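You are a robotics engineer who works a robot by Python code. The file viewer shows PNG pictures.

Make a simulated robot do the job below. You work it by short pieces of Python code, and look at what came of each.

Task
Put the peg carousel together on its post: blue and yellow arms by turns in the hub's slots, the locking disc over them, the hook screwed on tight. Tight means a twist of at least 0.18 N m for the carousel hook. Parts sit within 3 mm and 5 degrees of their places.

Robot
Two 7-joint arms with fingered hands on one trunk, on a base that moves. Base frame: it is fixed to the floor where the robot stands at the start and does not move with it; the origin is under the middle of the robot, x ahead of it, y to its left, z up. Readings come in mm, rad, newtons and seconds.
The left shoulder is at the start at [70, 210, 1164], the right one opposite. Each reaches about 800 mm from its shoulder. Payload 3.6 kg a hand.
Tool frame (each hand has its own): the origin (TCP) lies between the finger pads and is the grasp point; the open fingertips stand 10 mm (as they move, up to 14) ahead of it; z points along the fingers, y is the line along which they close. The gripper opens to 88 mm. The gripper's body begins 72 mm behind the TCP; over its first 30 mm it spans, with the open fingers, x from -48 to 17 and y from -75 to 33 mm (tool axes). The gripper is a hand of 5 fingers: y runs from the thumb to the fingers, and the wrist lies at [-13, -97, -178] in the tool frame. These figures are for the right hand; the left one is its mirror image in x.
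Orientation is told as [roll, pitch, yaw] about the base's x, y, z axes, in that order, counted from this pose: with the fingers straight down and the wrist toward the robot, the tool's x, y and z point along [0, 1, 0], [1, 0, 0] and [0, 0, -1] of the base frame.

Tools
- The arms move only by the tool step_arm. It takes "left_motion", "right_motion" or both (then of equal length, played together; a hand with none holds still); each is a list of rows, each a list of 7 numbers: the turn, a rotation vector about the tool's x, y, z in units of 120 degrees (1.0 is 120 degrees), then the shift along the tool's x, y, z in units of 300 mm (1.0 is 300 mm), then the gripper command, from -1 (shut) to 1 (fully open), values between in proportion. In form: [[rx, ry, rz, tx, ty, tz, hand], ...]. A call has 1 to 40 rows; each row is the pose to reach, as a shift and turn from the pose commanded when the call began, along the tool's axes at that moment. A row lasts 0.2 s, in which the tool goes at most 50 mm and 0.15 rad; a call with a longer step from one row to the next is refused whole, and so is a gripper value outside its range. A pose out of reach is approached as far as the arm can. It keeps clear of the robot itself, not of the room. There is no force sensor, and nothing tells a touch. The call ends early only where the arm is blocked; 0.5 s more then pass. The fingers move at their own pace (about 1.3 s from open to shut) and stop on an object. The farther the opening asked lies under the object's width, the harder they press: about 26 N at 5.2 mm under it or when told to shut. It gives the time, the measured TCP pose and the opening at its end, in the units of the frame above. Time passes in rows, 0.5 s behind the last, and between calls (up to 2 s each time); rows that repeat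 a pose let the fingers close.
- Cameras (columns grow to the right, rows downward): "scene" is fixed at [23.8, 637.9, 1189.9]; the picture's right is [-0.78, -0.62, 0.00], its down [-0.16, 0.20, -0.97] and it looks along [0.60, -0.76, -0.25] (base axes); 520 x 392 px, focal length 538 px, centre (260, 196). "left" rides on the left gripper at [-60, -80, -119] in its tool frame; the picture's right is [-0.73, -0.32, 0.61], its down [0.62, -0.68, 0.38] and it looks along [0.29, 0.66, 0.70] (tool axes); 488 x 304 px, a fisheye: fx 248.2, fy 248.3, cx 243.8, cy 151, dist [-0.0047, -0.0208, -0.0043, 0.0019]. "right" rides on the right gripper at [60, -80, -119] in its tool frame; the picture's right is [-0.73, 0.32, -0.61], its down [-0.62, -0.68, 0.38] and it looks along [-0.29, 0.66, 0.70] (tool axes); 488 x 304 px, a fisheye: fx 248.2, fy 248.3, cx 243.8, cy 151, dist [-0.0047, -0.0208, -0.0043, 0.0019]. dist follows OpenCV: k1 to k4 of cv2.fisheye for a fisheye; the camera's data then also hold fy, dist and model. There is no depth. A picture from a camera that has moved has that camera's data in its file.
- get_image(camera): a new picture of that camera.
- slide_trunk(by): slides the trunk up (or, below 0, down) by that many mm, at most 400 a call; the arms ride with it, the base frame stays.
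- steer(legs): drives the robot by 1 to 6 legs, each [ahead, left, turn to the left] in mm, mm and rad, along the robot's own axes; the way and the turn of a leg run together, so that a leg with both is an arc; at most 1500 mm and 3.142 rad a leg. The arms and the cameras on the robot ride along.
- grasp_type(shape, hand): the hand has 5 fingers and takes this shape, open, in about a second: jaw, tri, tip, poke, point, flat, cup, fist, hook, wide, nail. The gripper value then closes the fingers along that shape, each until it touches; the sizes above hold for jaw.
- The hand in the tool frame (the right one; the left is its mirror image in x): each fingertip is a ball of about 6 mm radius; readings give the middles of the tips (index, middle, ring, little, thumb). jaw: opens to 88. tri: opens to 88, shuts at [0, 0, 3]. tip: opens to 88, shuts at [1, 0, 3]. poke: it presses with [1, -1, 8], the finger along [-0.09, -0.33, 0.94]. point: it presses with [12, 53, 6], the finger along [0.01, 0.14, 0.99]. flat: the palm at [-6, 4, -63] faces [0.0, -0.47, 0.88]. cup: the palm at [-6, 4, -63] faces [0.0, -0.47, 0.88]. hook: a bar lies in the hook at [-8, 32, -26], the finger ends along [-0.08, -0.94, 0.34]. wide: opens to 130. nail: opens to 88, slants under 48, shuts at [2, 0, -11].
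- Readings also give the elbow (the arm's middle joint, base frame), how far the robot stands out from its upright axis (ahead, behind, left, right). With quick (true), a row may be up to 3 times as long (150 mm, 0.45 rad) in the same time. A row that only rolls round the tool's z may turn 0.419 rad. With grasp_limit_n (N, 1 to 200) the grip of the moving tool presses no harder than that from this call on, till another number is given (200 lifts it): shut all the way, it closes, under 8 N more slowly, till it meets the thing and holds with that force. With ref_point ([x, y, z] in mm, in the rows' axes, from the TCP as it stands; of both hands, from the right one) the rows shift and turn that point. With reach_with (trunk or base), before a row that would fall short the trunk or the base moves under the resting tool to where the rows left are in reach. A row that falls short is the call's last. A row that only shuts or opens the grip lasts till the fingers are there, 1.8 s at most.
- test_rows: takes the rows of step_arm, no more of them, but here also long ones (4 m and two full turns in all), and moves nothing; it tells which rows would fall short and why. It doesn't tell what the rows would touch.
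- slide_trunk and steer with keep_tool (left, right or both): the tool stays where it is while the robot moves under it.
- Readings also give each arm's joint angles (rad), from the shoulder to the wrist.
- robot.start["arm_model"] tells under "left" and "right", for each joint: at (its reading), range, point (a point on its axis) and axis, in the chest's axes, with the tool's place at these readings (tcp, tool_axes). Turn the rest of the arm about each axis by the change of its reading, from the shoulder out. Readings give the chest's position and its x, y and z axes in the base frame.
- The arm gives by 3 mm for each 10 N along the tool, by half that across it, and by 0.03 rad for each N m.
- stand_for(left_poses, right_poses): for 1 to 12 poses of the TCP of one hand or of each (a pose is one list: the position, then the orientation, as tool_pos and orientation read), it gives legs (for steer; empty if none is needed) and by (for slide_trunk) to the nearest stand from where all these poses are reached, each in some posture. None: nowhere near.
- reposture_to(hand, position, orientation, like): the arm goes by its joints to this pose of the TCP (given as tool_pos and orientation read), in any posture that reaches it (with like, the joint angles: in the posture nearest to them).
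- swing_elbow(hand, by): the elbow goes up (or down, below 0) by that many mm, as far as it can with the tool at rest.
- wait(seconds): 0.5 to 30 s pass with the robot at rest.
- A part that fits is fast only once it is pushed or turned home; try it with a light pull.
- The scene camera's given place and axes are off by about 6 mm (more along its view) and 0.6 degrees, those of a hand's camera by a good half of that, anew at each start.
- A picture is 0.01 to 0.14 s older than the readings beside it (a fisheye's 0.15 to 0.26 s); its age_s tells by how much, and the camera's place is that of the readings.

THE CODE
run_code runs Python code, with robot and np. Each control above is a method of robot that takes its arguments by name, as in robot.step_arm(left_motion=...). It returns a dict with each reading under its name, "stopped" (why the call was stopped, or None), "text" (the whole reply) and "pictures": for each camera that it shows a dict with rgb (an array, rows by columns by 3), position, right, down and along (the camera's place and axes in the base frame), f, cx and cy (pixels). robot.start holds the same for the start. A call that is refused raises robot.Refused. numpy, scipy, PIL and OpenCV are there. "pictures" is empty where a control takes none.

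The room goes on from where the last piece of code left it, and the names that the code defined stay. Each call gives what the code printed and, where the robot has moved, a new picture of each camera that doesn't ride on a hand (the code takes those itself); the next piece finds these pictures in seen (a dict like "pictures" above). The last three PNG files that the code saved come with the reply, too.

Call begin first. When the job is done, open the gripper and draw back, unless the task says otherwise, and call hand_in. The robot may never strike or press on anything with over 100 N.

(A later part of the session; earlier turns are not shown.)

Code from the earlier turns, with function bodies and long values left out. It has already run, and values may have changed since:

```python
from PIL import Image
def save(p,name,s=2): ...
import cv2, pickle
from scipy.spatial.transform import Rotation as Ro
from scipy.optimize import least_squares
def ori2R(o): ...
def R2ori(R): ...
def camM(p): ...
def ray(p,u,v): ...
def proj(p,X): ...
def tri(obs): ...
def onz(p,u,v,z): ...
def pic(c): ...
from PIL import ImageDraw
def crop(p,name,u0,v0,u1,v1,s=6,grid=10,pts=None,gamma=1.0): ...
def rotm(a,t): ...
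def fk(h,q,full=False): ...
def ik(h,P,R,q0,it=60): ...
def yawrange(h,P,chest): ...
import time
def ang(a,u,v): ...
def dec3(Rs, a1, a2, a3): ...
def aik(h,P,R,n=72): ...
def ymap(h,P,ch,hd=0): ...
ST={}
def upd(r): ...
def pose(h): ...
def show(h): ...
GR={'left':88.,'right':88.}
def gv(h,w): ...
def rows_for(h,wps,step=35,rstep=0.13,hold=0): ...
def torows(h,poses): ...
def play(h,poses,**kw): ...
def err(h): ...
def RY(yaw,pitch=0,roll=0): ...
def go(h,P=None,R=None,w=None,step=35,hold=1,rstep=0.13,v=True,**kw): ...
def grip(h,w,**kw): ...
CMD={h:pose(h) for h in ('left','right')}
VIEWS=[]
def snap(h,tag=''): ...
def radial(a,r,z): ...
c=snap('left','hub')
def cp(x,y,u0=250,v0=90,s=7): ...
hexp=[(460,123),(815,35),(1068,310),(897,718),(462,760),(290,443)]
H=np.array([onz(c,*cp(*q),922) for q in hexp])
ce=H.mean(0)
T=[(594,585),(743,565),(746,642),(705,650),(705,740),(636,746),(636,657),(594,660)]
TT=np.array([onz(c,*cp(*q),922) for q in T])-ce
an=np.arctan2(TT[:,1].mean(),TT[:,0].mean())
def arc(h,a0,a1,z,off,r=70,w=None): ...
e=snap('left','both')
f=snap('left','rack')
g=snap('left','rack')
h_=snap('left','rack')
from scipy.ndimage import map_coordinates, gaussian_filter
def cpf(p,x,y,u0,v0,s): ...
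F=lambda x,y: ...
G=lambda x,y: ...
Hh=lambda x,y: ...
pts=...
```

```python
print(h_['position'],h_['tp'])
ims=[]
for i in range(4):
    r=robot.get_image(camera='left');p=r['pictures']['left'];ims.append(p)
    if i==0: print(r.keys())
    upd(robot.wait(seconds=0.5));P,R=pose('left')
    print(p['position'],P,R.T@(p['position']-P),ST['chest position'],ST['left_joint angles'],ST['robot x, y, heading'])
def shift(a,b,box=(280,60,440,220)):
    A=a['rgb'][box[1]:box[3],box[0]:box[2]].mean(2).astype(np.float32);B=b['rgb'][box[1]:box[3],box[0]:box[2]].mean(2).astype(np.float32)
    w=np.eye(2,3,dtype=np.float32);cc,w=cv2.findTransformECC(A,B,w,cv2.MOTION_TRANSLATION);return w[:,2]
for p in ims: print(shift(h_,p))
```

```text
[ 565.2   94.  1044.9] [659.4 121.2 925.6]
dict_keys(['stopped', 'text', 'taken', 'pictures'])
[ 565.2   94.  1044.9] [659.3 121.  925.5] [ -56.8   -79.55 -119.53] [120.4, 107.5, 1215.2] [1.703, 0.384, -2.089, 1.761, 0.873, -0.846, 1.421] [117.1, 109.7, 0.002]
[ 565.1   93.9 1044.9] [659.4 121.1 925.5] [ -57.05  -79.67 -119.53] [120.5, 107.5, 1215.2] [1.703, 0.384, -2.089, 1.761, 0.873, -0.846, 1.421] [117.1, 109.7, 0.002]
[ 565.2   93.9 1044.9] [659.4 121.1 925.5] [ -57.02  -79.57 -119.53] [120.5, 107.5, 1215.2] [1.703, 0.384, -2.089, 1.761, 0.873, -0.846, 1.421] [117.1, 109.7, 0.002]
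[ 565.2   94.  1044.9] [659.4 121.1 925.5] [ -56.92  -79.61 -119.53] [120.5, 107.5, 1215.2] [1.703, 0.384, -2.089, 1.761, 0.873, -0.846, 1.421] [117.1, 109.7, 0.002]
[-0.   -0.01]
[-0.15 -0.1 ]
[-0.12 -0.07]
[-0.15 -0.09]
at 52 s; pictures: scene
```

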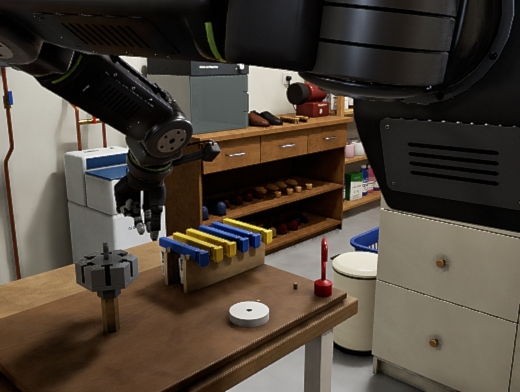

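```python
def Rz(a): return rotm([0,0,1],np.radians(a))
HD=dict(R=40.,r0=19.3,r1=26.5,pw=14.3,nw=6.4,H=23.,sd=6.,sh=24.)
def hub_segs(d=HD):
    ap=d['R']*np.cos(np.pi/6); s=d['R']/2; pw=d['pw']/2; nw=d['nw']/2; segs=[]
    pl=[(ap,-s),(ap,-nw),(d['r1'],-nw),(d['r1'],-pw),(d['r0'],-pw),(d['r0'],pw),(d['r1'],pw),(d['r1'],nw),(ap,nw),(ap,s)]
    for k in range(6):
        Q=np.array([[x,y,0] for x,y in pl])@Rz(60*k).T
        segs+=[(Q[i],Q[i+1]) for i in range(9)]
    return np.array(segs)
def hits(C,X,boxes,eps=0.15):
    # boxes: (R,t,lo,hi); True where segment C->X passes through a box
    out=np.zeros(len(X),bool)
    for R,t,lo,hi in boxes:
        c=(C-t)@R; x=(X-t)@R; d=x-c; d=np.where(np.abs(d)<1e-9,1e-9,d)
        t1=(np.array(lo)+eps-c)/d; t2=(np.array(hi)-eps-c)/d
        tn=np.minimum(t1,t2).max(1); tf=np.maximum(t1,t2).min(1)
        out|=(tn<tf)&(tn<1)&(tf>0)
    return out
def imgf(p):
    if 'flt' not in p: p['flt']=[gaussian_filter(p['rgb'][...,k].astype(float),0.5) for k in range(3)]
    return p['flt']
def find_edges(p,cam,segs,boxes=(),rng=3,mask=None,minG=5,space=1.5,endm=1.5):
    # segs in world; returns seg index, fraction, found uv, normal, strength
    a=proj(cam,segs[:,0]);b=proj(cam,segs[:,1]);L=np.linalg.norm(b-a,axis=1);I=[];T=[]
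    for i,l in enumerate(L):
        if l<2*endm+0.3: continue
        n=max(1,int((l-2*endm)/space)+1); t=np.linspace(endm/l,1-endm/l,n) if n>1 else np.array([.5]); I+=[i]*n;T+=list(t)
    I=np.array(I,int);T=np.array(T)
    if len(I)==0: return I,T,np.zeros((0,2)),np.zeros((0,2)),T
    X=segs[I,0]+(segs[I,1]-segs[I,0])*T[:,None]; uv=proj(cam,X)
    tg=proj(cam,X+(segs[I,1]-segs[I,0])*1e-3)-uv; tg/=np.linalg.norm(tg,axis=1)[:,None]; n=np.c_[-tg[:,1],tg[:,0]]
    Hh_,W=p['rgb'].shape[:2]
    ok=~hits(cam['position'],X,boxes)&(uv[:,0]>5)&(uv[:,0]<W-6)&(uv[:,1]>5)&(uv[:,1]<Hh_-6)
    if mask is not None: ok&=~mask[np.clip(uv[:,1].round().astype(int),0,Hh_-1),np.clip(uv[:,0].round().astype(int),0,W-1)]
    I,T,uv,n,tg=I[ok],T[ok],uv[ok],n[ok],tg[ok]
    s=np.arange(-rng-0.75,rng+0.76,0.25); pr=0
    for o in (-.7,0,.7):
        q=uv[:,None]+n[:,None]*s[None,:,None]+o*tg[:,None]
        pr=pr+np.stack([map_coordinates(ch,[q[...,1],q[...,0]],order=1,mode='nearest') for ch in imgf(p)],-1)/3
    gq=np.linalg.norm(pr[:,4:]-pr[:,:-4],axis=-1)/np.sqrt(3); sc=s[2:-2]
    gq=gaussian_filter(gq,(0,1.0),mode='nearest')
    loc=np.zeros_like(gq,bool); loc[:,1:-1]=(gq[:,1:-1]>=gq[:,:-2])&(gq[:,1:-1]>=gq[:,2:])
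    score=np.where(loc,gq*np.exp(-.5*(sc/(rng*0.9))**2),0); k=np.clip(score.argmax(1),1,len(sc)-2); ar=np.arange(len(k))
    g0,g1,g2=gq[ar,k-1],gq[ar,k],gq[ar,k+1]; off=sc[k]+.25*np.clip(.5*(g0-g2)/np.minimum(g0-2*g1+g2,-1e-9),-1,1)
    ok=(score[ar,k]>0)&(g1>minG)
    return I[ok],T[ok],(uv+n*off[:,None])[ok],n[ok],g1[ok]
def edge_res(cam,segs,E):
    I,T,uv,n,gs=E
    if len(I)==0: return np.zeros(0)
    X=segs[I,0]+(segs[I,1]-segs[I,0])*T[:,None]
    return ((proj(cam,X)-uv)*n).sum(1)*np.minimum(1,gs/15)
def mkcam(p,pos=None,M=None):
    c={k:p[k] for k in ('position','right','down','along','f','cx','cy','fy','dist','model') if k in p}
    if pos is not None: c['position']=np.array(pos,float)
    if M is not None: c['right'],c['down'],c['along']=M
    return c
def tf(segs,R,t): return segs@R.T+t
def overlay(p,cam,segs,name,box=None,s=7,E=None,gamma=.85,boxes=()):
    uv=proj(cam,segs.reshape(-1,3))
    if box is None:
        lo=np.maximum(uv.min(0)-10,0).astype(int);hi=np.minimum(uv.max(0)+10,p['rgb'].shape[1::-1]).astype(int);box=(*map(int,lo),*map(int,hi))
    s=max(2,min(s,int(1300/max(box[2]-box[0],box[3]-box[1]))))
    crop(p,name,*box,s=s,gamma=gamma);im=Image.open(name);d=ImageDraw.Draw(im)
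    for A,B in segs:
        X=A+(B-A)*np.linspace(0,1,25)[:,None]; vis=~hits(cam['position'],X,boxes); q=(proj(cam,X)-box[:2]+.5)*s
        for i in range(24):
            if vis[i] and vis[i+1]: d.line([*q[i],*q[i+1]],fill=(255,0,255),width=1)
    if E is not None:
        for u in (E[2]-box[:2]+.5)*s: d.ellipse([u[0]-1,u[1]-1,u[0]+1,u[1]+1],fill=(0,255,0))
    im.save(name)
def handmask(p):
    # fixed part of the hand + dark fingers, from the known finger places
    m=np.zeros(p['rgb'].shape[:2],np.uint8)
    if p.get('cam') in ('left','right'):
        poly=np.array([(0,130),(60,150),(105,120),(165,100),(185,105),(230,125),(252,150),(262,175),(245,200),(275,205),(275,240),(215,255),(150,232),(115,304),(0,304)])
        if p['cam']=='right': poly[:,0]=487-poly[:,0]
        cv2.fillPoly(m,[poly.astype(np.int32)],1)
    return m>0
HUBP=np.array([622.97,234.59,922.]);HUBA=25.4
def studbox(P,A): return [(Rz(A),P,(-3.6,-3.6,0),(3.6,3.6,25))]
def fit_hub(p,cam,P,A,extra=(),rngs=(7,4,2.5,1.5,1.5),mask=None,d=HD):
    x=np.r_[P,A];S=hub_segs(d);mask=handmask(p) if mask is None else mask
    for rg in rngs:
        E=find_edges(p,cam,tf(S,Rz(x[3]),x[:3]),studbox(x[:3],x[3])+list(extra),rg,mask)
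        r=least_squares(lambda y:edge_res(cam,tf(S,Rz(y[3]),y[:3]),E),x,loss='cauchy',f_scale=max(.3,rg/5));x=r.x
    return x,np.sqrt(np.mean(r.fun**2)),len(r.fun),E
MT={'left':np.array([-60,-80,-119.]),'right':np.array([60,-80,-119.])}
hv=[p for p in VIEWS if p['tag'] in('hub','both')]
for p in hv:
    x,rm,n,E=fit_hub(p,p,HUBP-[1,2,0],HUBA)
    rel=x[:3]-p['position']
    print(p['id'],x,round(rm,2),n,'| tool',p['tp']+p['tR']@MT['left']+rel,'| cmd',p['cmd'][0]+p['cmd'][1]@MT['left']+rel)
    p['hubfit']=x
    if p['id'] in (2,4,6): overlay(p,p,tf(hub_segs(),Rz(x[3]),x[:3]),'o%d.png'%p['id'],E=E)
```

```text
0 [621.8  234.88 929.49  25.37] 0.19 208 | tool [621.51 232.88 928.41] | cmd [622.89 234.07 929.79]
1 [621.69 233.58 925.37  25.34] 0.24 308 | tool [621.01 232.88 924.48] | cmd [620.69 234.97 925.07]
2 [622.5  234.67 922.67  25.44] 0.3 403 | tool [622.02 232.27 921.98] | cmd [620.5  233.05 923.97]
3 [617.43 231.89 922.69  25.55] 0.35 401 | tool [615.89 229.73 921.47] | cmd [616.75 232.24 923.29]
4 [625.52 231.17 922.57  25.59] 0.3 400 | tool [625.34 231.32 922.09] | cmd [623.3  231.1  923.17]
5 [625.66 228.78 924.25  25.44] 0.24 343 | tool [625.91 228.11 924.88] | cmd [624.7  229.11 923.85]
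6 [622.01 232.19 922.41  25.83] 0.44 98 | tool [619.81 233.28 921.01] | cmd [617.07 234.95 921.11]
at 52 s; pictures: o2.png, o4.png, o6.png
```

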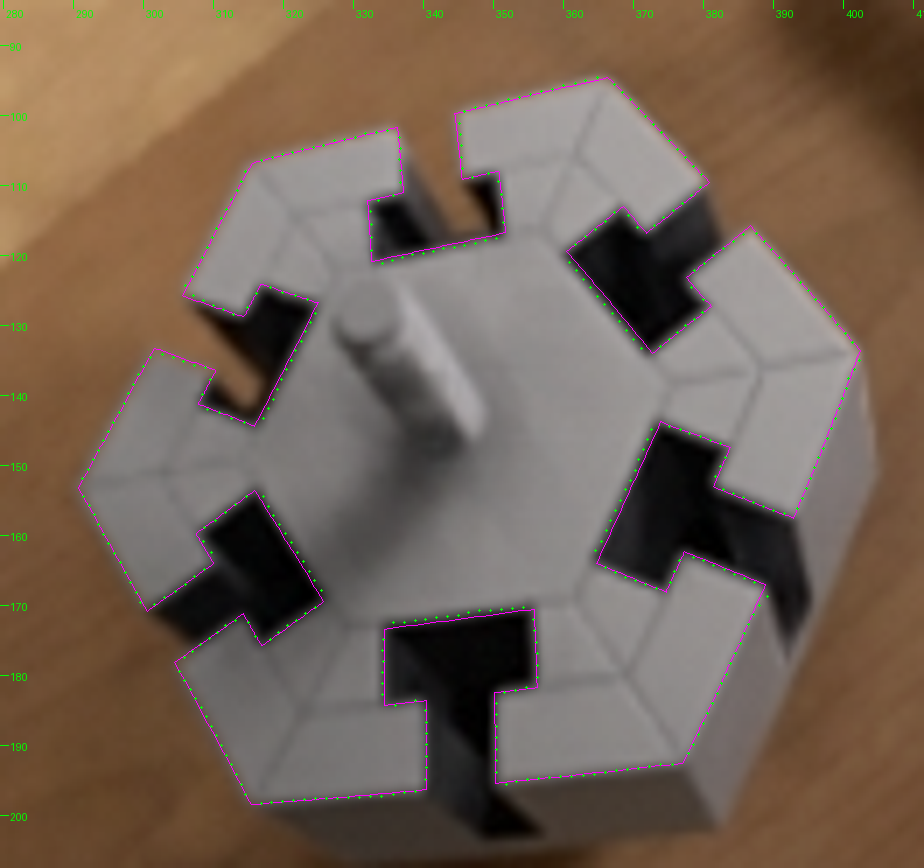

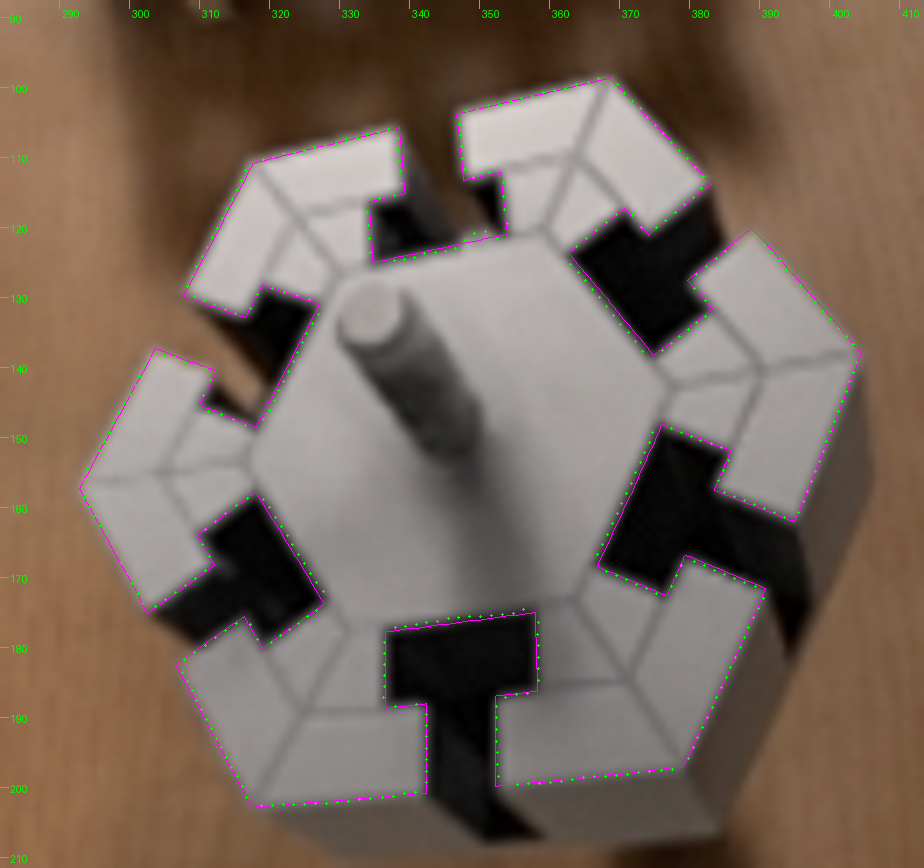

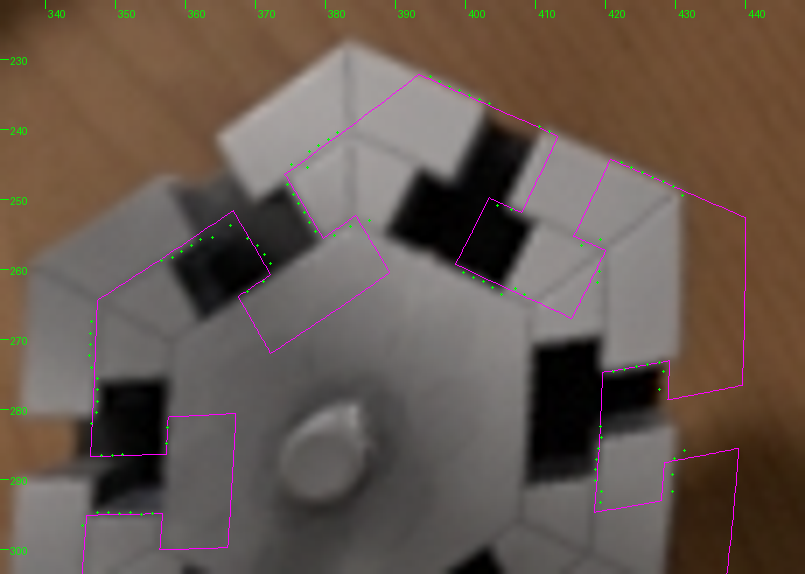

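```python
go('left',[659,125,1010],v=False)
go('left',[600,380,1040],RY(-20),hold=3);snap('left','hub')
go('left',[560,430,1100],RY(-20),hold=3);snap('left','hub');show('left')
HUB=np.array([620,229,916.])
go('right',[640,60,1100],RY(0),24,hold=3);show('right');snap('right','both')
go('right',radial(265,70,1000),RY(-5),24,hold=3);show('right');a=snap('right','hub')
go('right',radial(265,70,948),RY(-5),24,hold=3);show('right');b=snap('right','hub')
go('right',radial(265,70,985),v=False)
arc('right',265,325,985,-270)
go('right',radial(325,70,948),hold=3);show('right');c2=snap('right','hub')
go('right',radial(325,70,985),v=False)
go('right',[660,60,985],RY(85.5),hold=3);show('right');d2=snap('right','both')
go('right',[640,-80,940],RY(85.5),hold=3);show('right');e2=snap('right','rack')
save(b,'a.png');save(d2,'b.png');save(e2,'c.png')
```

```text
left at [ 598.3  380.7 1039.6] [ -0.17   0.17 -20.  ] err [-1.7  0.7 -0.4] [-0.1   0.22  0.  ] w 25.9
left at [ 559.1  429.7 1097.3] [ -0.29   0.17 -20.  ] err [-0.9 -0.3 -2.7] [-0.21  0.26  0.  ] w 25.9
left [ 559.1  429.7 1097.3] [ -0.29   0.17 -20.  ] w 25.9 q [ 2.22  1.54 -2.02  2.18  1.5  -1.1   0.33] el [ 225.2  624.1 1229.5] chest [120.6, 108.5, 1217.7]
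right at [ 638.8   59.  1099.4] [-0.17  0.11  0.17] err [-1.2 -1.  -0.6] [-0.17  0.11  0.17] w 23.1
right [ 638.8   59.  1099.4] [-0.17  0.11  0.17] w 23.1 q [ 2.1   0.48 -1.99  1.94 -1.86  1.18 -1.6 ] el [ 439.3 -222.  1354.7] chest [120.5, 110.2, 1217.7]
right at [614.5 158.2 998.5] [-0.17  0.23 -5.04] err [ 0.6  -1.07 -1.5 ] [-0.15  0.24 -0.04] w 23.1
right [614.5 158.2 998.5] [-0.17  0.23 -5.04] w 23.1 q [ 1.89  0.11 -2.04  1.8  -2.02  1.24 -1.22] el [ 481.9 -108.3 1304.5] chest [119.3, 111.7, 1219.2]
right at [613.8 160.  949.3] [-0.17  0.23 -5.04] err [-0.1   0.73  1.3 ] [-0.15  0.24 -0.04] w 23.1
right [613.8 160.  949.3] [-0.17  0.23 -5.04] w 23.1 q [ 1.79  0.07 -2.1   1.77 -2.12  1.21 -1.15] el [ 488.7  -99.9 1270.9] chest [119.3, 112.0, 1219.2]
right at [677.5 188.6 985.1] [-0.23 -0.11 54.83] err [ 0.16 -0.25  0.1 ] [-0.04 -0.25 -0.17]
right at [676.1 187.9 948.8] [-0.06  0.11 54.77] err [-1.24 -0.95  0.8 ] [-0.13  0.02 -0.23] w 23.1
right [676.1 187.9 948.8] [-0.06  0.11 54.77] w 23.1 q [ 1.67  0.2  -2.01  1.41 -1.63  0.55 -2.78] el [ 494.1 -137.  1237.7] chest [120.6, 111.1, 1218.2]
right at [673.8 167.5 986.1] [-0.06  0.23 59.82] err [ 13.8 107.5   1.1] [ -0.24   0.01 -25.68] w 23.1
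right [673.8 167.5 986.1] [-0.06  0.23 59.82] w 23.1 q [ 1.66  0.31 -1.87  1.48 -1.55  0.67 -2.99] el [ 489.3 -169.9 1239.1] chest [120.6, 109.0, 1219.6]
right at [596.2  49.7 938.7] [-0.06  0.23 59.82] err [-43.8 129.7  -1.3] [ -0.24   0.01 -25.68] w 23.1
right [596.2  49.7 938.7] [-0.06  0.23 59.82] w 23.1 q [ 1.65  0.72 -2.    1.94 -1.85  0.56 -2.84] el [ 434.6 -284.4 1224.8] chest [120.2, 108.7, 1219.8]
at 72 s; pictures: scene, a.png, b.png, c.png
```

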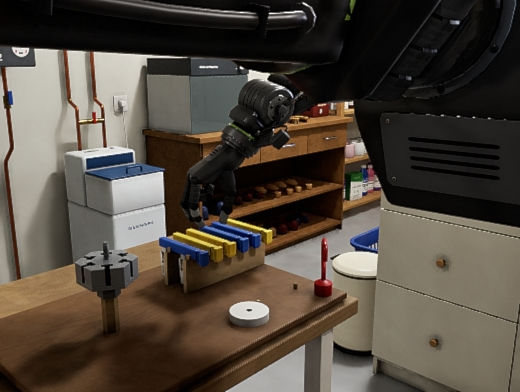

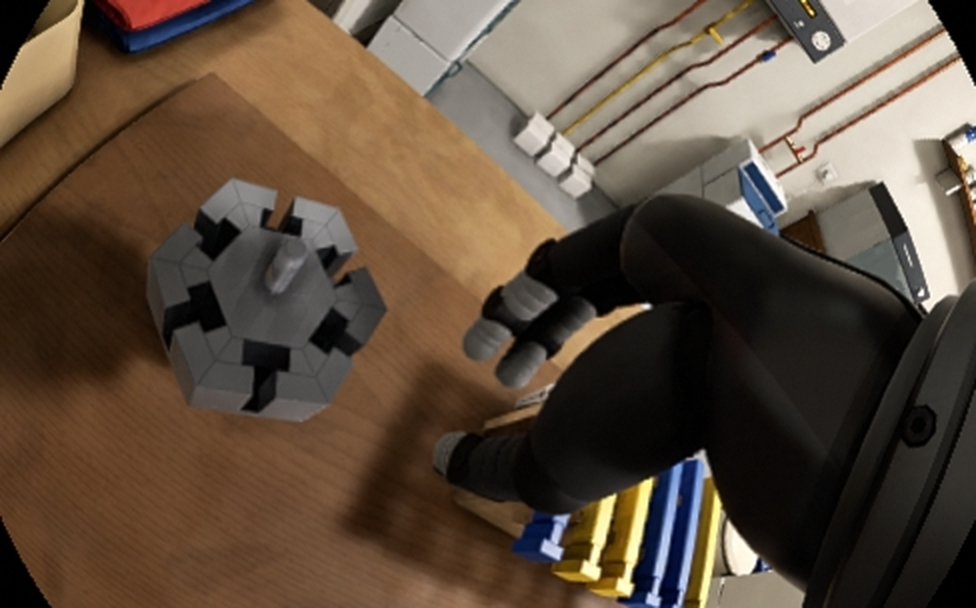

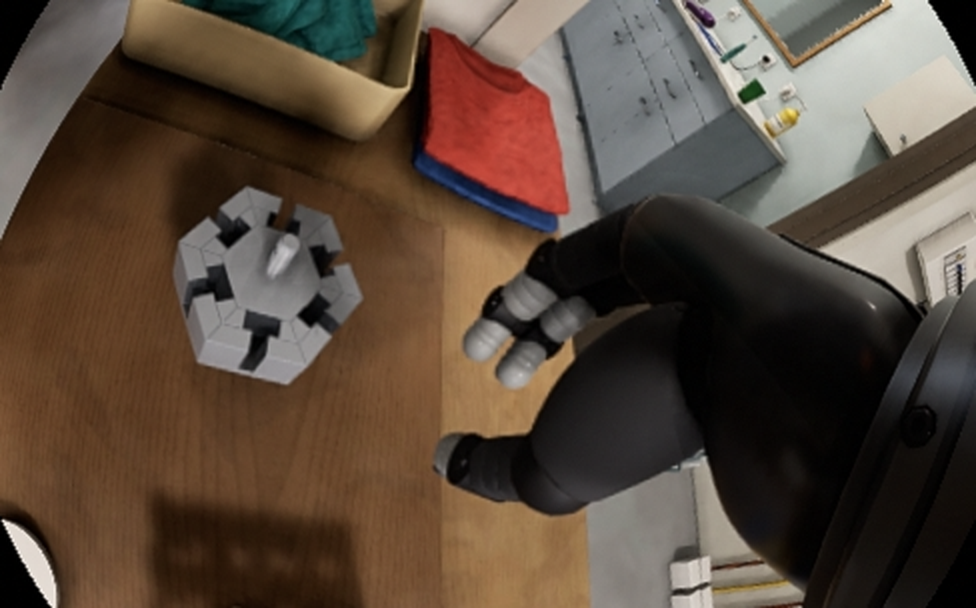

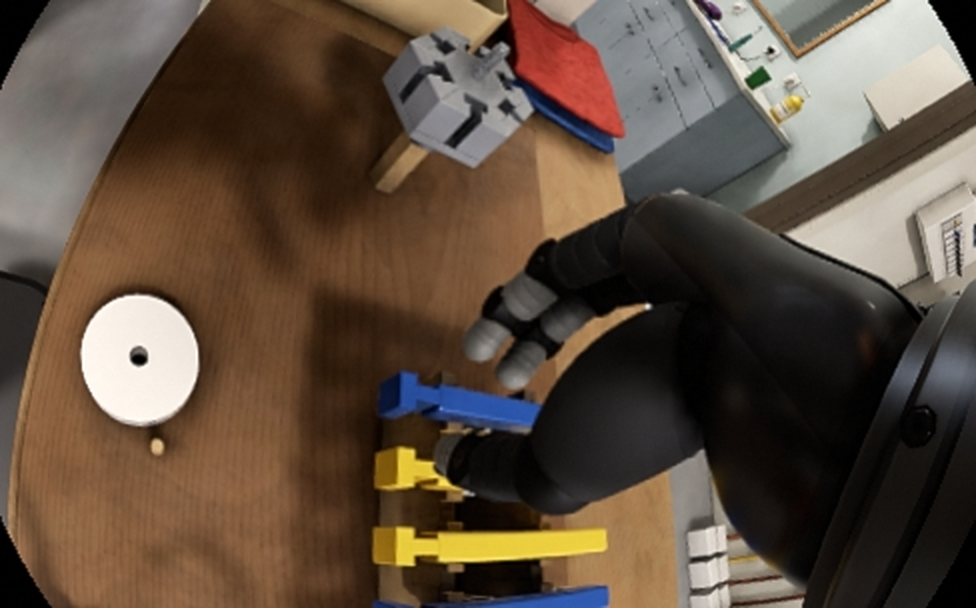

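```python
print(ST['text'][:900])
CMD['right']=pose('right')
class Short(Exception): pass
def play(h,poses,tol=(7,3),**kw):
    r=None
    while poses:
        n=0;Rr=CMD[h][1]
        while n<min(40,len(poses)) and np.abs(Ro.from_matrix(Rr.T@poses[n][1]).as_rotvec()).max()<2.0 and np.abs(Rr.T@(poses[n][0]-CMD[h][0])).max()<295: n+=1
        ch,poses=poses[:n],poses[n:]
        r=upd(robot.step_arm(**{h+'_motion':torows(h,ch)},**kw))
        CMD[h]=(ch[-1][0].copy(),ch[-1][1].copy()); GR[h]=ch[-1][2]
        e=err(h); extra=[l for l in r['text'].split('\n') if not l.startswith(('clock','left_','right_','trunk t','robot x','stands out','chest'))]
        if extra: print('NOTE',extra)
        if r['stopped'] or np.linalg.norm(e[0])>tol[0] or np.linalg.norm(e[1])>tol[1]:
            print('SHORT',e); show(h); CMD[h]=pose(h); raise Short()
    return r
go('right',[600,-20,1050],RY(40));show('right')
ch=np.array(ST['chest position'])
for P,y in [([600,-20,1050],40),([640,-80,890],85.5),([640,-20,890],85.5),(radial(325,70,915),55),(radial(265,70,915),-5)]:
    Q,m,EL=aik('right',np.array(P)-ch,RY(y)); k=(Q[:,4]>0)
    print(y,len(Q),k.sum(),Q[k][m[k].argmax()],m[k].max(),EL[k][m[k].argmax()]+ch)
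```

```text
clock: 72.1
left_tool_pos: [559.7, 430.4, 1097.3]
left_orientation: [-0.005, 0.003, -0.349]
left_gripper_width: 25.9
left_shape: tri
left_fingertips: [[-7.1, 18.4, 2.9], [6.9, 18.5, 3.7], [21.5, -6.2, -45.8], [31.0, -7.3, -50.9], [0.7, -18.8, 2.4]]
left_joint angles: [2.213, 1.538, -2.021, 2.18, 1.501, -1.101, 0.332]
left_elbow: [223.0, 623.0, 1230.3]
right_tool_pos: [596.2, 49.7, 938.7]
right_orientation: [-0.001, 0.004, 1.044]
right_gripper_width: 23.1
right_shape: tri
right_fingertips: [[7.7, 17.7, 3.0], [-6.8, 18.0, 2.7], [-21.5, -5.3, -45.7], [-31.5, -7.5, -51.6], [-0.1, -18.6, 2.7]]
right_joint angles: [1.653, 0.724, -2.005, 1.937, -1.852, 0.565, -2.836]
right_elbow: [434.6, -284.4, 1224.8]
right joints allow a turn about the tool's z of: [2.967, 0.0]
trunk travel left (down, up): [-754.0, 186.0]
robot x, y, heading: [117.1, 109.7, 0.002]
stands out: [534.0, 267.0, 583.0, 465.0]
ch
NOTE ["right joints allow a turn about the tool's z of: [2.443, -0.175]"]
right at [ 603.8  -18.5 1051.3] [ 0.17 -0.23 40.11] err [3.8 1.5 1.3] [ 0.28 -0.06  0.11] w 23.1
right [ 603.8  -18.5 1051.3] [ 0.17 -0.23 40.11] w 23.1 q [ 1.92  0.95 -1.94  2.1  -1.77  0.82 -2.58] el [ 379.3 -335.2 1274.4] chest [120.5, 108.1, 1215.3]
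40 40 20 [ 2.08  0.9  -2.14  2.11  1.41 -0.71  0.59] 0.4077986781764178 [ 377.9  -327.63 1304.04]
85.5 33 16 [ 1.47  0.83 -1.9   1.45  2.22 -0.83 -1.24] 0.5826726261794799 [ 411.46 -311.16 1183.3 ]
85.5 35 17 [ 1.49  0.72 -1.93  1.48  2.17 -0.74 -1.1 ] 0.6325997652892874 [ 434.75 -283.44 1186.15]
55 46 27 [ 1.37  0.23 -1.68  1.34  1.26 -0.74  0.26] 0.6314751846932691 [ 486.09 -144.15 1153.32]
-5 18 9 [ 1.84 -0.04 -2.27  1.72  1.05 -1.06  2.11] 0.2969027685368846 [ 486.68  -68.18 1279.69]
at 74 s; pictures: scene
```

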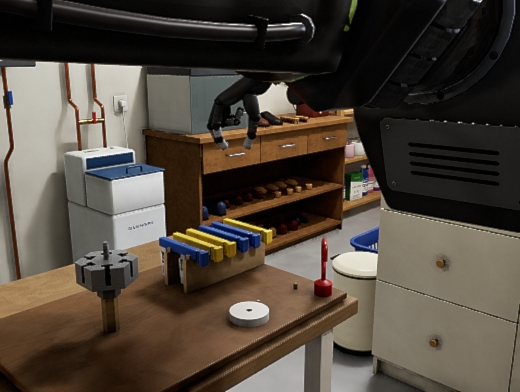

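```python
go('right',[620,-80,1110],RY(40))
r=upd(robot.reposture_to(hand='right',position=[620,-80,1110],orientation=[0,0,float(np.radians(50))],like=[2.08,0.95,-2.0,2.0,1.6,-0.75,0.2]))
show('right');CMD['right']=pose('right')
go('right',[660,60,1000],RY(85.5),hold=3);show('right');d2=snap('right','both')
go('right',[640,-80,940],RY(85.5),hold=3);show('right');e2=snap('right','rack')
save(d2,'b.png');save(e2,'c.png')
```

```text
NOTE ["right joints allow a turn about the tool's z of: [2.094, 0.0]"]
right at [ 620.1  -83.  1113.7] [ 0.17 -0.23 40.11] err [ 0.1 -3.   3.7] [ 0.28 -0.06  0.11] w 23.1
right [ 620.7  -80.6 1110.3] [ 0.06 -0.06 49.85] w 23.1 q [ 2.    1.07 -1.89  1.93  1.82 -0.92 -0.06] el [ 346.  -357.  1285.7] chest [120.9, 108.9, 1220.5]
NOTE ["right joints allow a turn about the tool's z of: [0.524, -0.698]"]
right at [ 659.    58.8 1002.1] [-0.06 -0.06 85.83] err [-1.  -1.2  2.1] [ 0.05 -0.06  0.33] w 23.1
right [ 659.    58.8 1002.1] [-0.06 -0.06 85.83] w 23.1 q [ 1.6   0.58 -1.75  1.49  2.05 -0.91 -0.79] el [ 463.3 -245.5 1225.6] chest [120.8, 108.3, 1221.9]
NOTE ["right joints allow a turn about the tool's z of: [0.524, -0.873]"]
right at [637.7 -80.5 940.7] [-0.06 -0.06 85.71] err [-2.3 -0.5  0.7] [ 0.05 -0.06  0.21] w 23.1
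right [637.7 -80.5 940.7] [-0.06 -0.06 85.71] w 23.1 q [ 1.49  0.9  -1.77  1.54  2.12 -0.94 -1.12] el [ 397.8 -324.5 1193.6] chest [120.8, 109.3, 1218.1]
at 84 s; pictures: scene, b.png, c.png
```

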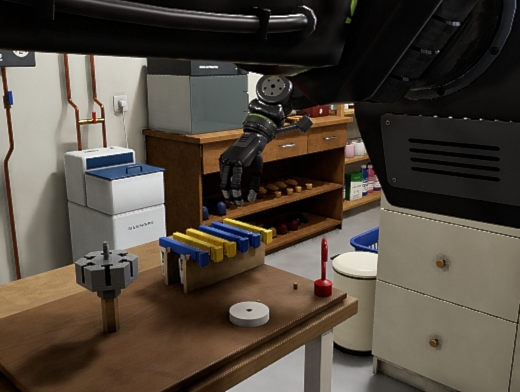

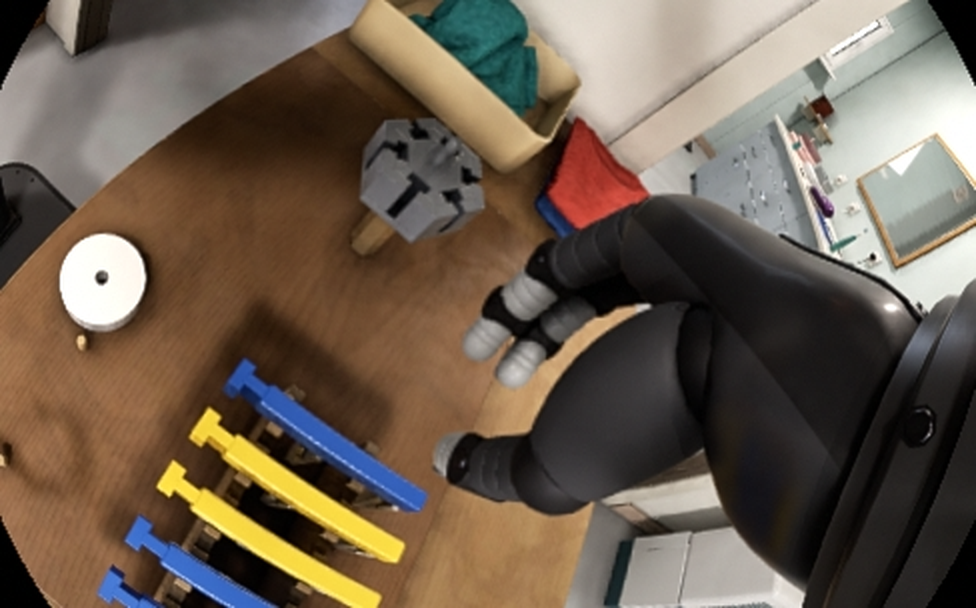

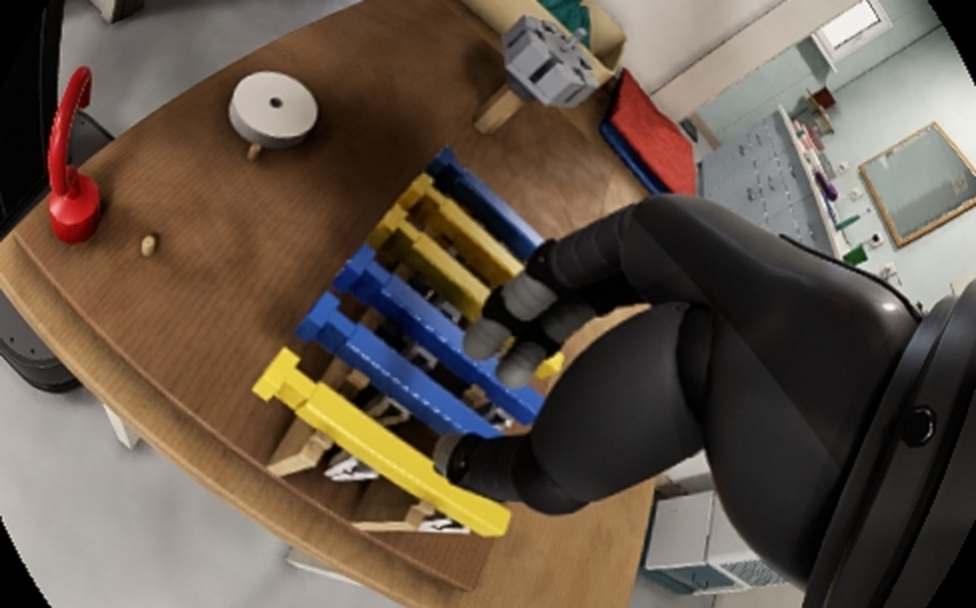

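```python
MR={}
for h in ('left','right'):
    Ms=[camM(p)@p['tR'] for p in VIEWS if p['cam']==h]; u,s,vt=np.linalg.svd(np.mean(Ms,0)); MR[h]=u@vt
CAL={'left':np.zeros(6),'right':np.zeros(6),'scene':np.zeros(6)}
def toolest(p):
    h=p['cam']; R1=p['tR']; R2=camM(p).T@MR[h]
    R=R1@Ro.from_rotvec(Ro.from_matrix(R1.T@R2).as_rotvec()/2).as_matrix()
    return (p['tp']+p['position']-R@MT[h])/2,R
def camof(h,P,R,cal=None):
    cal=CAL[h] if cal is None else cal
    return P+R@(MT[h]+cal[:3]), MR[h]@Ro.from_rotvec(cal[3:]/1000).as_matrix()@R.T
def ccam(p,dl=np.zeros(6),cal=None):
    h=p['cam']
    if h=='scene':
        cal=CAL[h] if cal is None else cal
        return mkcam(p,p['position']+cal[:3],camM(p)@Ro.from_rotvec(cal[3:]/1000).as_matrix())
    if 'te' not in p: p['te']=toolest(p)
    P,R=p['te']
    return mkcam(p,*camof(h,P+dl[:3],Ro.from_rotvec(dl[3:]/1000).as_matrix()@R,cal))
def gradimg(p):
    if 'gx' not in p:
        a=np.stack([gaussian_filter(p['rgb'][...,k].astype(float),0.9) for k in range(3)],-1)
        p['gy'],p['gx']=np.gradient(a,axis=(0,1))
    return p['gx'],p['gy']
def coarse(p,cam,segs,boxes=(),rng=12,mask=None):
    # best image shift of the model
    gx,gy=gradimg(p); T=np.linspace(.15,.85,5); X=(segs[:,None,0]+(segs[:,None,1]-segs[:,None,0])*T[None,:,None]).reshape(-1,3)
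    D=np.repeat(segs[:,1]-segs[:,0],5,0); ok=~hits(cam['position'],X,boxes); X,D=X[ok],D[ok]
    uv=proj(cam,X); tg=proj(cam,X+D*1e-3)-uv; w=np.linalg.norm(tg,axis=1); tg/=w[:,None]; w=np.minimum(w*1000,25); best=(-1,)
    Hh_,W=gx.shape[:2]
    for du in range(-rng,rng+1):
        for dv in range(-rng,rng+1):
            u=(uv[:,0]+du).round().astype(int);v=(uv[:,1]+dv).round().astype(int);k=(u>=0)&(u<W)&(v>=0)&(v<Hh_)
            if mask is not None: k[k]=~mask[v[k],u[k]]
            sc=(w[k]*np.minimum(20,np.linalg.norm(-gx[v[k],u[k]]*tg[k,1:2]+gy[v[k],u[k]]*tg[k,0:1],axis=1))).sum()
            if sc>best[0]: best=(sc,du,dv)
    C=X.mean(0); c=proj(cam,C)[0]; dist=np.linalg.norm(C-cam['position'])
    return cam['position']+ray(cam,c[0]+best[1],c[1]+best[2])*dist-C
HD=dict(R=42.,r0=20.,r1=27.7,pw=14.9,nw=6.7)
HUBP=np.array([620.5,230.,915.5])
hv=[p for p in VIEWS if p['tag'] in('hub','both')]+[e2]
for p in hv:
    cam=ccam(p); dP=coarse(p,cam,tf(hub_segs(HD),Rz(HUBA),HUBP),studbox(HUBP,HUBA),mask=handmask(p))
    x,rm,n,E=fit_hub(p,cam,HUBP+dP,HUBA,rngs=(3,2,1.5,1.5),d=HD); p['E']=E
    print(p['id'],p['cam'],x,round(rm,2),n)
from scipy.sparse import lil_matrix
keys=['R','r0','r1','pw','nw']
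def res(x):
    d=dict(zip(keys,x[4:9]));S=tf(hub_segs(d),Rz(x[3]),x[:3]);cal={'left':x[9:15],'right':x[15:21]};out=[]
    for i,p in enumerate(hv):
        dl=x[21+6*i:27+6*i]; out+=[edge_res(ccam(p,dl,cal[p['cam']]),S,p['E'])/0.6,dl/np.array([.7,.7,.7,1,1,1])]
    out+=[x[9:21]/np.array([3,3,3,5,5,5]*2)]
    return np.concatenate(out)
x=np.r_[HUBP,HUBA,[HD[k] for k in keys],np.zeros(12+6*len(hv))]
t0=time.time()
r=least_squares(res,x,loss='soft_l1',f_scale=1.5,max_nfev=12);x=r.x
print(time.time()-t0,x[:9],'\n',x[9:21].reshape(2,6),'\n',x[21:].reshape(-1,6))
print('sd',np.sqrt(np.diag(np.linalg.inv(r.jac.T@r.jac)))[:21])
```

```text
0 left [625.77 233.68 915.23  25.42] 0.13 209
1 left [625.24 232.98 915.33  25.44] 0.18 310
2 left [626.29 233.13 915.17  25.48] 0.19 404
3 left [619.25 234.2  915.04  25.56] 0.27 402
4 left [627.02 227.57 915.14  25.54] 0.24 403
5 left [624.19 224.97 915.74  25.47] 0.17 346
6 left [626.23 225.13 914.91  25.52] 0.21 251
10 left [626.42 230.96 915.53  25.33] 0.18 190
11 left [626.36 229.83 916.07  25.33] 0.16 129
12 right [619.4  231.02 923.49  25.49] 0.19 178
13 right [618.6  230.23 923.88  25.4 ] 0.24 343
14 right [618.46 230.07 924.91  25.33] 0.27 424
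15 right [618.01 226.86 924.42  25.39] 0.32 434
16 right [618.82 227.13 924.28  25.6 ] 0.25 312
18 right [620.19 226.69 925.92  25.51] 0.28 124
19 right [621.09 224.8  927.56  24.63] 0.35 79
7.225067138671875 [621.38 229.24 918.97  25.46  41.81  19.72  27.65  15.01   6.98] 
 [[-3.62 -3.05 -2.47 -0.66  0.46 -0.23]
 [-0.7   2.92  5.92 -1.52  0.26  0.14]] 
 [[-0.61 -0.76 -0.08 -0.14  0.11 -0.03]
 [-0.16 -0.14  0.2  -0.04  0.01  0.01]
 [-1.25 -0.33  0.61 -0.06  0.02 -0.09]
 [ 0.87  0.01  0.84 -0.03 -0.06 -0.04]
 [-0.72  0.28  0.7   0.03  0.07 -0.12]
 [-0.69 -0.35  0.12  0.01  0.06  0.03]
 [-1.28  0.65  0.5   0.09  0.1   0.05]
 [-0.15  0.15 -0.11  0.04  0.03  0.01]
 [-0.01  1.18 -0.62  0.36  0.04  0.08]
 [-0.08 -0.37 -0.16 -0.1   0.02  0.02]
 [ 0.73 -0.   -0.06 -0.02 -0.04 -0.  ]
 [ 0.85  0.15 -0.74 -0.09  0.07  0.05]
 [ 1.41  1.03 -0.25 -0.06 -0.06 -0.05]
 [ 0.73  0.69 -0.06  0.01 -0.02 -0.17]
 [ 0.06 -0.37 -0.67 -0.18 -0.01  0.  ]
 [-0.45 -1.08 -3.35 -1.07 -0.05  0.17]]
sd [0.34 0.33 3.23 0.13 0.13 0.06 0.09 0.06 0.04 0.55 0.53 3.17 1.48 1.52 2.2  0.6  0.61 3.2  1.66 1.64 2.18]
at 84 s; pictures: none, as the robot has not moved
```

```python
def play(h,poses,tol=(7,3),**kw):
    r=None
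    while poses:
        n=0;Rr=CMD[h][1]
        while n<min(40,len(poses)) and np.abs(Ro.from_matrix(Rr.T@poses[n][1]).as_rotvec()).max()<2.0 and np.abs(Rr.T@(poses[n][0]-CMD[h][0])).max()<295: n+=1
        ch,poses=poses[:n],poses[n:]
        r=upd(robot.step_arm(**{h+'_motion':torows(h,ch)},**kw))
        CMD[h]=(ch[-1][0].copy(),ch[-1][1].copy()); GR[h]=ch[-1][2]
        e=err(h); extra=[l for l in r['text'].split('\n') if not l.startswith(('clock','left_','right_','trunk t','robot x','stands out','chest')) and 'joints allow' not in l]
        if extra: print('NOTE',extra)
        if r['stopped'] or np.linalg.norm(e[0])>tol[0] or np.linalg.norm(e[1])>tol[1]:
            print('SHORT',e); show(h); CMD[h]=pose(h); raise Short()
    return r
def lookpose(h,R,X,uv,dist):
    # TCP position so that X appears at uv at that distance
    p0=[p for p in VIEWS if p['cam']==h][0]
    c=mkcam(p0,*camof(h,np.zeros(3),R)); return X-ray(c,*uv)*dist-c['position']
def test(h,wps):
    r=robot.test_rows(**{h+'_motion':torows(h,[(np.array(P,float),R,GR[h]) for P,R in wps])}); return r['text']
def tilt(yaw,ax,deg): return RY(yaw)@rotm(ax,np.radians(deg))
HUBP=np.array([621.4,229.2,919.])
PL=[]
for R in (tilt(50,[1,0,0],-25),tilt(50,[0,1,0],-30),tilt(50,[0,1,0],25),tilt(20,[1,0,0],25)):
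    P=lookpose('right',R,HUBP,(130,140),210);print(P,R[:,2],test('right',[(np.array([640,-80,1020]),CMD['right'][1]),(P,R)]));PL.append((P,R))
PL2=[]
for R in (tilt(-50,[1,0,0],-25),tilt(-50,[0,1,0],30),tilt(-50,[0,1,0],-25),tilt(-20,[1,0,0],25)):
    P=lookpose('left',R,HUBP,(357,140),210);print(P,R[:,2],test('left',[(P,R)]));PL2.append((P,R))
```

```text
[652.51 143.93 969.41] [ 0.27  0.32 -0.91] every row is in reach
right fingertips at the last pose, as now bent (base frame): [[656.0, 163.0, 974.0], [668.0, 153.0, 974.0], [651.0, 112.0, 1008.0], [657.0, 103.0, 1013.0], [641.0, 132.0, 958.0]]
[ 636.03  191.11 1014.48] [ 0.38 -0.32 -0.87] every row is in reach
right fingertips at the last pose, as now bent (base frame): [[642.0, 209.0, 1007.0], [652.0, 201.0, 1015.0], [627.0, 190.0, 1064.0], [631.0, 186.0, 1074.0], [624.0, 176.0, 1011.0]]
[684.28 150.62 944.53] [-0.32  0.27 -0.91] every row is in reach
right fingertips at the last pose, as now bent (base frame): [[688.0, 170.0, 945.0], [698.0, 162.0, 938.0], [709.0, 122.0, 977.0], [717.0, 114.0, 978.0], [670.0, 137.0, 941.0]]
[657.21 158.54 986.12] [-0.4  -0.14 -0.91] every row is in reach
right fingertips at the last pose, as now bent (base frame): [[667.0, 172.0, 975.0], [672.0, 158.0, 975.0], [676.0, 144.0, 1030.0], [681.0, 135.0, 1036.0], [638.0, 153.0, 991.0]]
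[652.24 314.28 969.42] [ 0.27 -0.32 -0.91] every row is in reach
left fingertips at the last pose, as now bent (base frame): [[658.0, 295.0, 973.0], [669.0, 304.0, 973.0], [653.0, 345.0, 1008.0], [658.0, 354.0, 1012.0], [642.0, 325.0, 959.0]]
[ 635.79  267.11 1014.33] [ 0.38  0.32 -0.87] every row is in reach
left fingertips at the last pose, as now bent (base frame): [[644.0, 249.0, 1007.0], [653.0, 257.0, 1014.0], [629.0, 267.0, 1064.0], [633.0, 272.0, 1073.0], [625.0, 281.0, 1012.0]]
[684.05 307.6  944.69] [-0.32 -0.27 -0.91] every row is in reach
left fingertips at the last pose, as now bent (base frame): [[690.0, 288.0, 944.0], [700.0, 296.0, 938.0], [710.0, 336.0, 977.0], [718.0, 344.0, 977.0], [671.0, 320.0, 942.0]]
[657.09 299.55 986.15] [-0.4   0.14 -0.91] every row is in reach
left fingertips at the last pose, as now bent (base frame): [[669.0, 286.0, 975.0], [674.0, 300.0, 975.0], [678.0, 313.0, 1030.0], [682.0, 322.0, 1035.0], [640.0, 304.0, 992.0]]
at 84 s; pictures: scene
```

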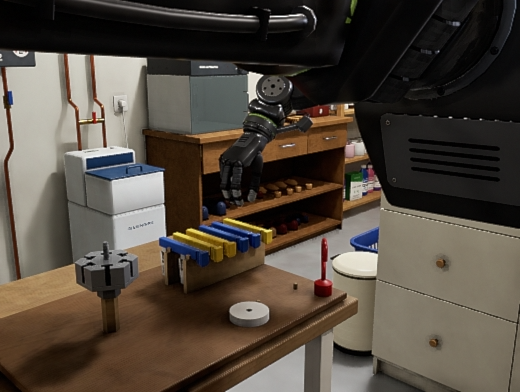

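```python
go('right',[640,-80,1020],v=False)
for P,R in PL:
    go('right',P+[0,0,15],R,hold=3);snap('right','hub')
go('right',[660,60,1030],RY(60));go('right',[620,-120,1030],RY(70));show('right')
for P,R in PL2:
    go('left',P+[0,0,15],R,hold=3);snap('left','hub')
go('left',[620,360,1050],RY(-50));show('left')
SC=snap('scene','all')
print(len(VIEWS))
```

```text
right at [653.  147.9 982.9] [  0.17 -24.87  50.08] err [ 0.49  3.97 -1.51] [-0.    0.21  0.15] w 23.1
right at [ 635.4  192.4 1029.6] [-30.31   0.    50.42] err [-0.63  1.29  0.12] [-0.2  -0.24  0.42] w 23.1
right at [684.2 151.7 956.6] [25.15 -0.06 50.31] err [-0.08  1.08 -2.93] [0.14 0.08 0.31] w 23.1
right at [ 656.2  158.4 1000.3] [ 0.11 25.04 20.28] err [-1.01 -0.14 -0.82] [0.08 0.07 0.23] w 23.1
right at [ 659.2   61.7 1028.6] [-0.11 -0.11 60.33] err [-0.8  1.7 -1.4] [ 0.04 -0.16  0.33] w 23.1
right at [ 620.9 -120.3 1029.1] [-0.06  0.23 70.13] err [ 0.9 -0.3 -0.9] [-0.23  0.02  0.13] w 23.1
right [ 620.9 -120.3 1029.1] [-0.06  0.23 70.13] w 23.1 q [ 1.49  1.13 -1.53  1.77  1.93 -1.02 -0.7 ] el [ 348.2 -366.  1219.3] chest [119.7, 108.5, 1228.5]
left at [653.4 312.2 982.7] [  0.   -24.98 -50.19] err [ 1.16 -2.08 -1.72] [ 0.01  0.01 -0.19] w 25.9
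left at [ 635.9  264.6 1028.8] [ 29.85  -0.06 -49.96] err [ 0.11 -2.51 -0.53] [-0.14  0.08  0.04] w 25.9
left at [684.2 305.4 959.4] [-25.38   0.06 -49.68] err [ 0.15 -2.2  -0.29] [-0.2   0.33  0.32] w 25.9
left at [ 657.4  298.3 1000.8] [  0.    25.04 -19.88] err [ 0.31 -1.25 -0.35] [0.01 0.04 0.12] w 25.9
left at [ 621.7  357.9 1048.2] [ -0.11   0.   -49.85] err [ 1.7 -2.1 -1.8] [-0.07  0.09  0.15] w 25.9
left [ 621.7  357.9 1048.2] [ -0.11   0.   -49.85] w 25.9 q [ 1.88  1.2  -1.95  1.9   1.81 -0.82 -0.28] el [ 319.4  592.1 1263.1] chest [119.7, 108.0, 1229.0]
29
at 109 s; pictures: scene
```

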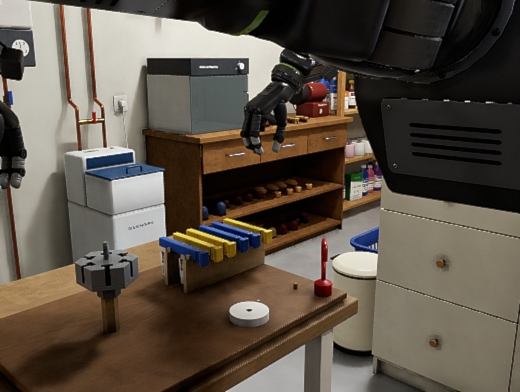

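```python
def gn(fun,x,it=5,eps=1e-3,c=1.5,nprior=None):
    x=np.array(x,float)
    for k in range(it):
        r0=fun(x); J=np.stack([(fun(x+eps*e)-r0)/eps for e in np.eye(len(x))],1)
        r=r0.copy();dx=np.zeros(len(x))
        for _ in range(6):
            w=1/(1+(r/c)**2)
            if nprior: w[-nprior:]=1
            A=J.T@(J*w[:,None])+1e-9*np.eye(len(x)); dx=-np.linalg.solve(A,J.T@(w*r0)); r=r0+J@dx
        x=x+dx
        if np.abs(dx).max()<5e-3: break
    return x,r,np.sqrt(np.diag(np.linalg.inv(A)))
CAL['left']=x[9:15].copy();CAL['right']=x[15:21].copy();HD=dict(zip(keys,x[4:9]));HUBP=x[:3].copy();HUBA=x[3]
hv=[p for p in VIEWS if p['tag'] in('hub','both')]
for p in hv:
    cam=ccam(p); dP=coarse(p,cam,tf(hub_segs(HD),Rz(HUBA),HUBP),studbox(HUBP,HUBA),rng=6,mask=handmask(p))
    y,rm,n,E=fit_hub(p,cam,HUBP+dP,HUBA,rngs=(3,2,1.5,1.5),d=HD); p['E']=E
    print(p['id'],p['cam'],y,round(rm,2),n)
def res(x):
    d=dict(zip(keys,x[4:9]));S=tf(hub_segs(d),Rz(x[3]),x[:3]);cal={'left':x[9:15],'right':x[15:21]};out=[]
    for i,p in enumerate(hv):
        out+=[edge_res(ccam(p,x[21+6*i:27+6*i],cal[p['cam']]),S,p['E'])/0.4]
    out+=[x[9:21]/np.array([3,3,3,5,5,5]*2),x[21:]/np.array([.7,.7,.7,1.2,1.2,1.2]*len(hv))]
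    return np.concatenate(out)
x=np.r_[x[:21],np.zeros(6*len(hv))]
x,r,sd=gn(res,x,it=4,nprior=len(x)-9)
print(x[:9],'\n',x[9:21].reshape(2,6),'\n',x[21:].reshape(-1,6));print(sd[:21], r.std())
```

```text
0 left [621.99 230.05 919.15  25.42] 0.13 207
1 left [621.55 229.39 918.76  25.43] 0.16 313
2 left [622.65 229.59 918.33  25.47] 0.15 407
3 left [620.48 229.2  918.2   25.54] 0.23 405
4 left [622.11 228.99 918.3   25.53] 0.16 404
5 left [622.11 229.68 919.06  25.47] 0.14 344
6 left [622.67 228.58 918.2   25.52] 0.14 251
10 left [621.5  229.14 919.19  25.3 ] 0.19 190
11 left [621.17 228.25 920.01  25.34] 0.18 129
12 right [621.53 229.65 918.98  25.49] 0.17 181
13 right [620.75 229.25 918.76  25.39] 0.18 340
14 right [620.62 229.09 919.57  25.36] 0.18 427
15 right [620.01 228.29 919.03  25.4 ] 0.23 432
16 right [620.63 228.56 919.01  25.61] 0.2 311
18 right [620.98 228.05 920.57  25.51] 0.26 129
20 right [621.8  230.54 919.21  25.42] 0.37 249
21 right [622.33 227.92 918.98  25.45] 0.14 301
22 right [621.11 228.67 920.53  25.49] 0.31 272
23 right [620.69 228.51 918.89  25.47] 0.15 339
24 left [623.08 228.99 918.51  25.36] 0.24 247
25 left [621.73 230.24 918.74  25.45] 0.16 284
26 left [622.08 228.25 919.6   25.71] 0.13 277
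27 left [622.38 229.31 918.66  25.72] 0.16 310
[621.64 228.95 920.51  25.59  41.75  19.69  27.59  14.96   6.93] 
 [[-4.65 -2.01 -4.71 -6.31 -1.46  1.54]
 [-0.61  4.78  3.95 -8.04  3.71  2.05]] 
 [[ 0.22 -0.74 -0.46 -0.43 -0.18  0.42]
 [ 0.18  0.06 -0.14 -0.3  -0.46  0.72]
 [-1.18 -0.03  0.35 -0.41 -0.4   0.36]
 [ 0.58 -0.06  0.5  -0.07 -0.44 -0.44]
 [ 0.    0.35  0.45  0.53  0.61 -0.42]
 [ 0.01 -1.   -0.44  0.4   0.27  0.34]
 [-0.34  0.23 -0.25 -0.02 -0.01 -0.12]
 [ 0.25  0.03  0.17 -0.1  -0.23  0.78]
 [ 0.6   0.62 -0.06  0.39 -0.35  0.68]
 [ 0.38  0.1   0.19  0.24 -0.19 -0.02]
 [ 0.43  0.18  0.18 -0.01 -0.34  0.6 ]
 [ 0.19  0.18 -0.44 -0.   -0.29  0.96]
 [ 0.92  0.13  0.02 -0.15 -0.6   0.34]
 [ 0.33 -0.06  0.18  0.3   0.23 -1.51]
 [ 0.4  -0.13 -0.15 -0.06  0.46 -0.27]
 [-0.26 -1.02 -0.29 -1.81  0.1   0.49]
 [-0.65  0.46  0.08 -0.14  0.06  0.91]
 [-0.6   0.35 -0.99 -1.04  0.3  -0.96]
 [-0.17  0.42  0.43  0.24  0.09 -0.65]
 [-0.76 -0.08  0.74  0.41  0.17  0.55]
 [ 0.96 -0.6   0.47  0.24 -0.19 -0.13]
 [-0.51  0.47 -0.65  0.25 -0.2  -1.05]
 [-0.99  0.15  0.09  0.19  0.1  -1.81]]
[0.25 0.25 0.54 0.1  0.1  0.05 0.07 0.04 0.03 0.37 0.39 0.71 0.92 0.93 1.69 0.4  0.4  0.7  0.99 1.   1.71] 0.47016898343859764
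at 109 s; pictures: none, as the robot has not moved
```

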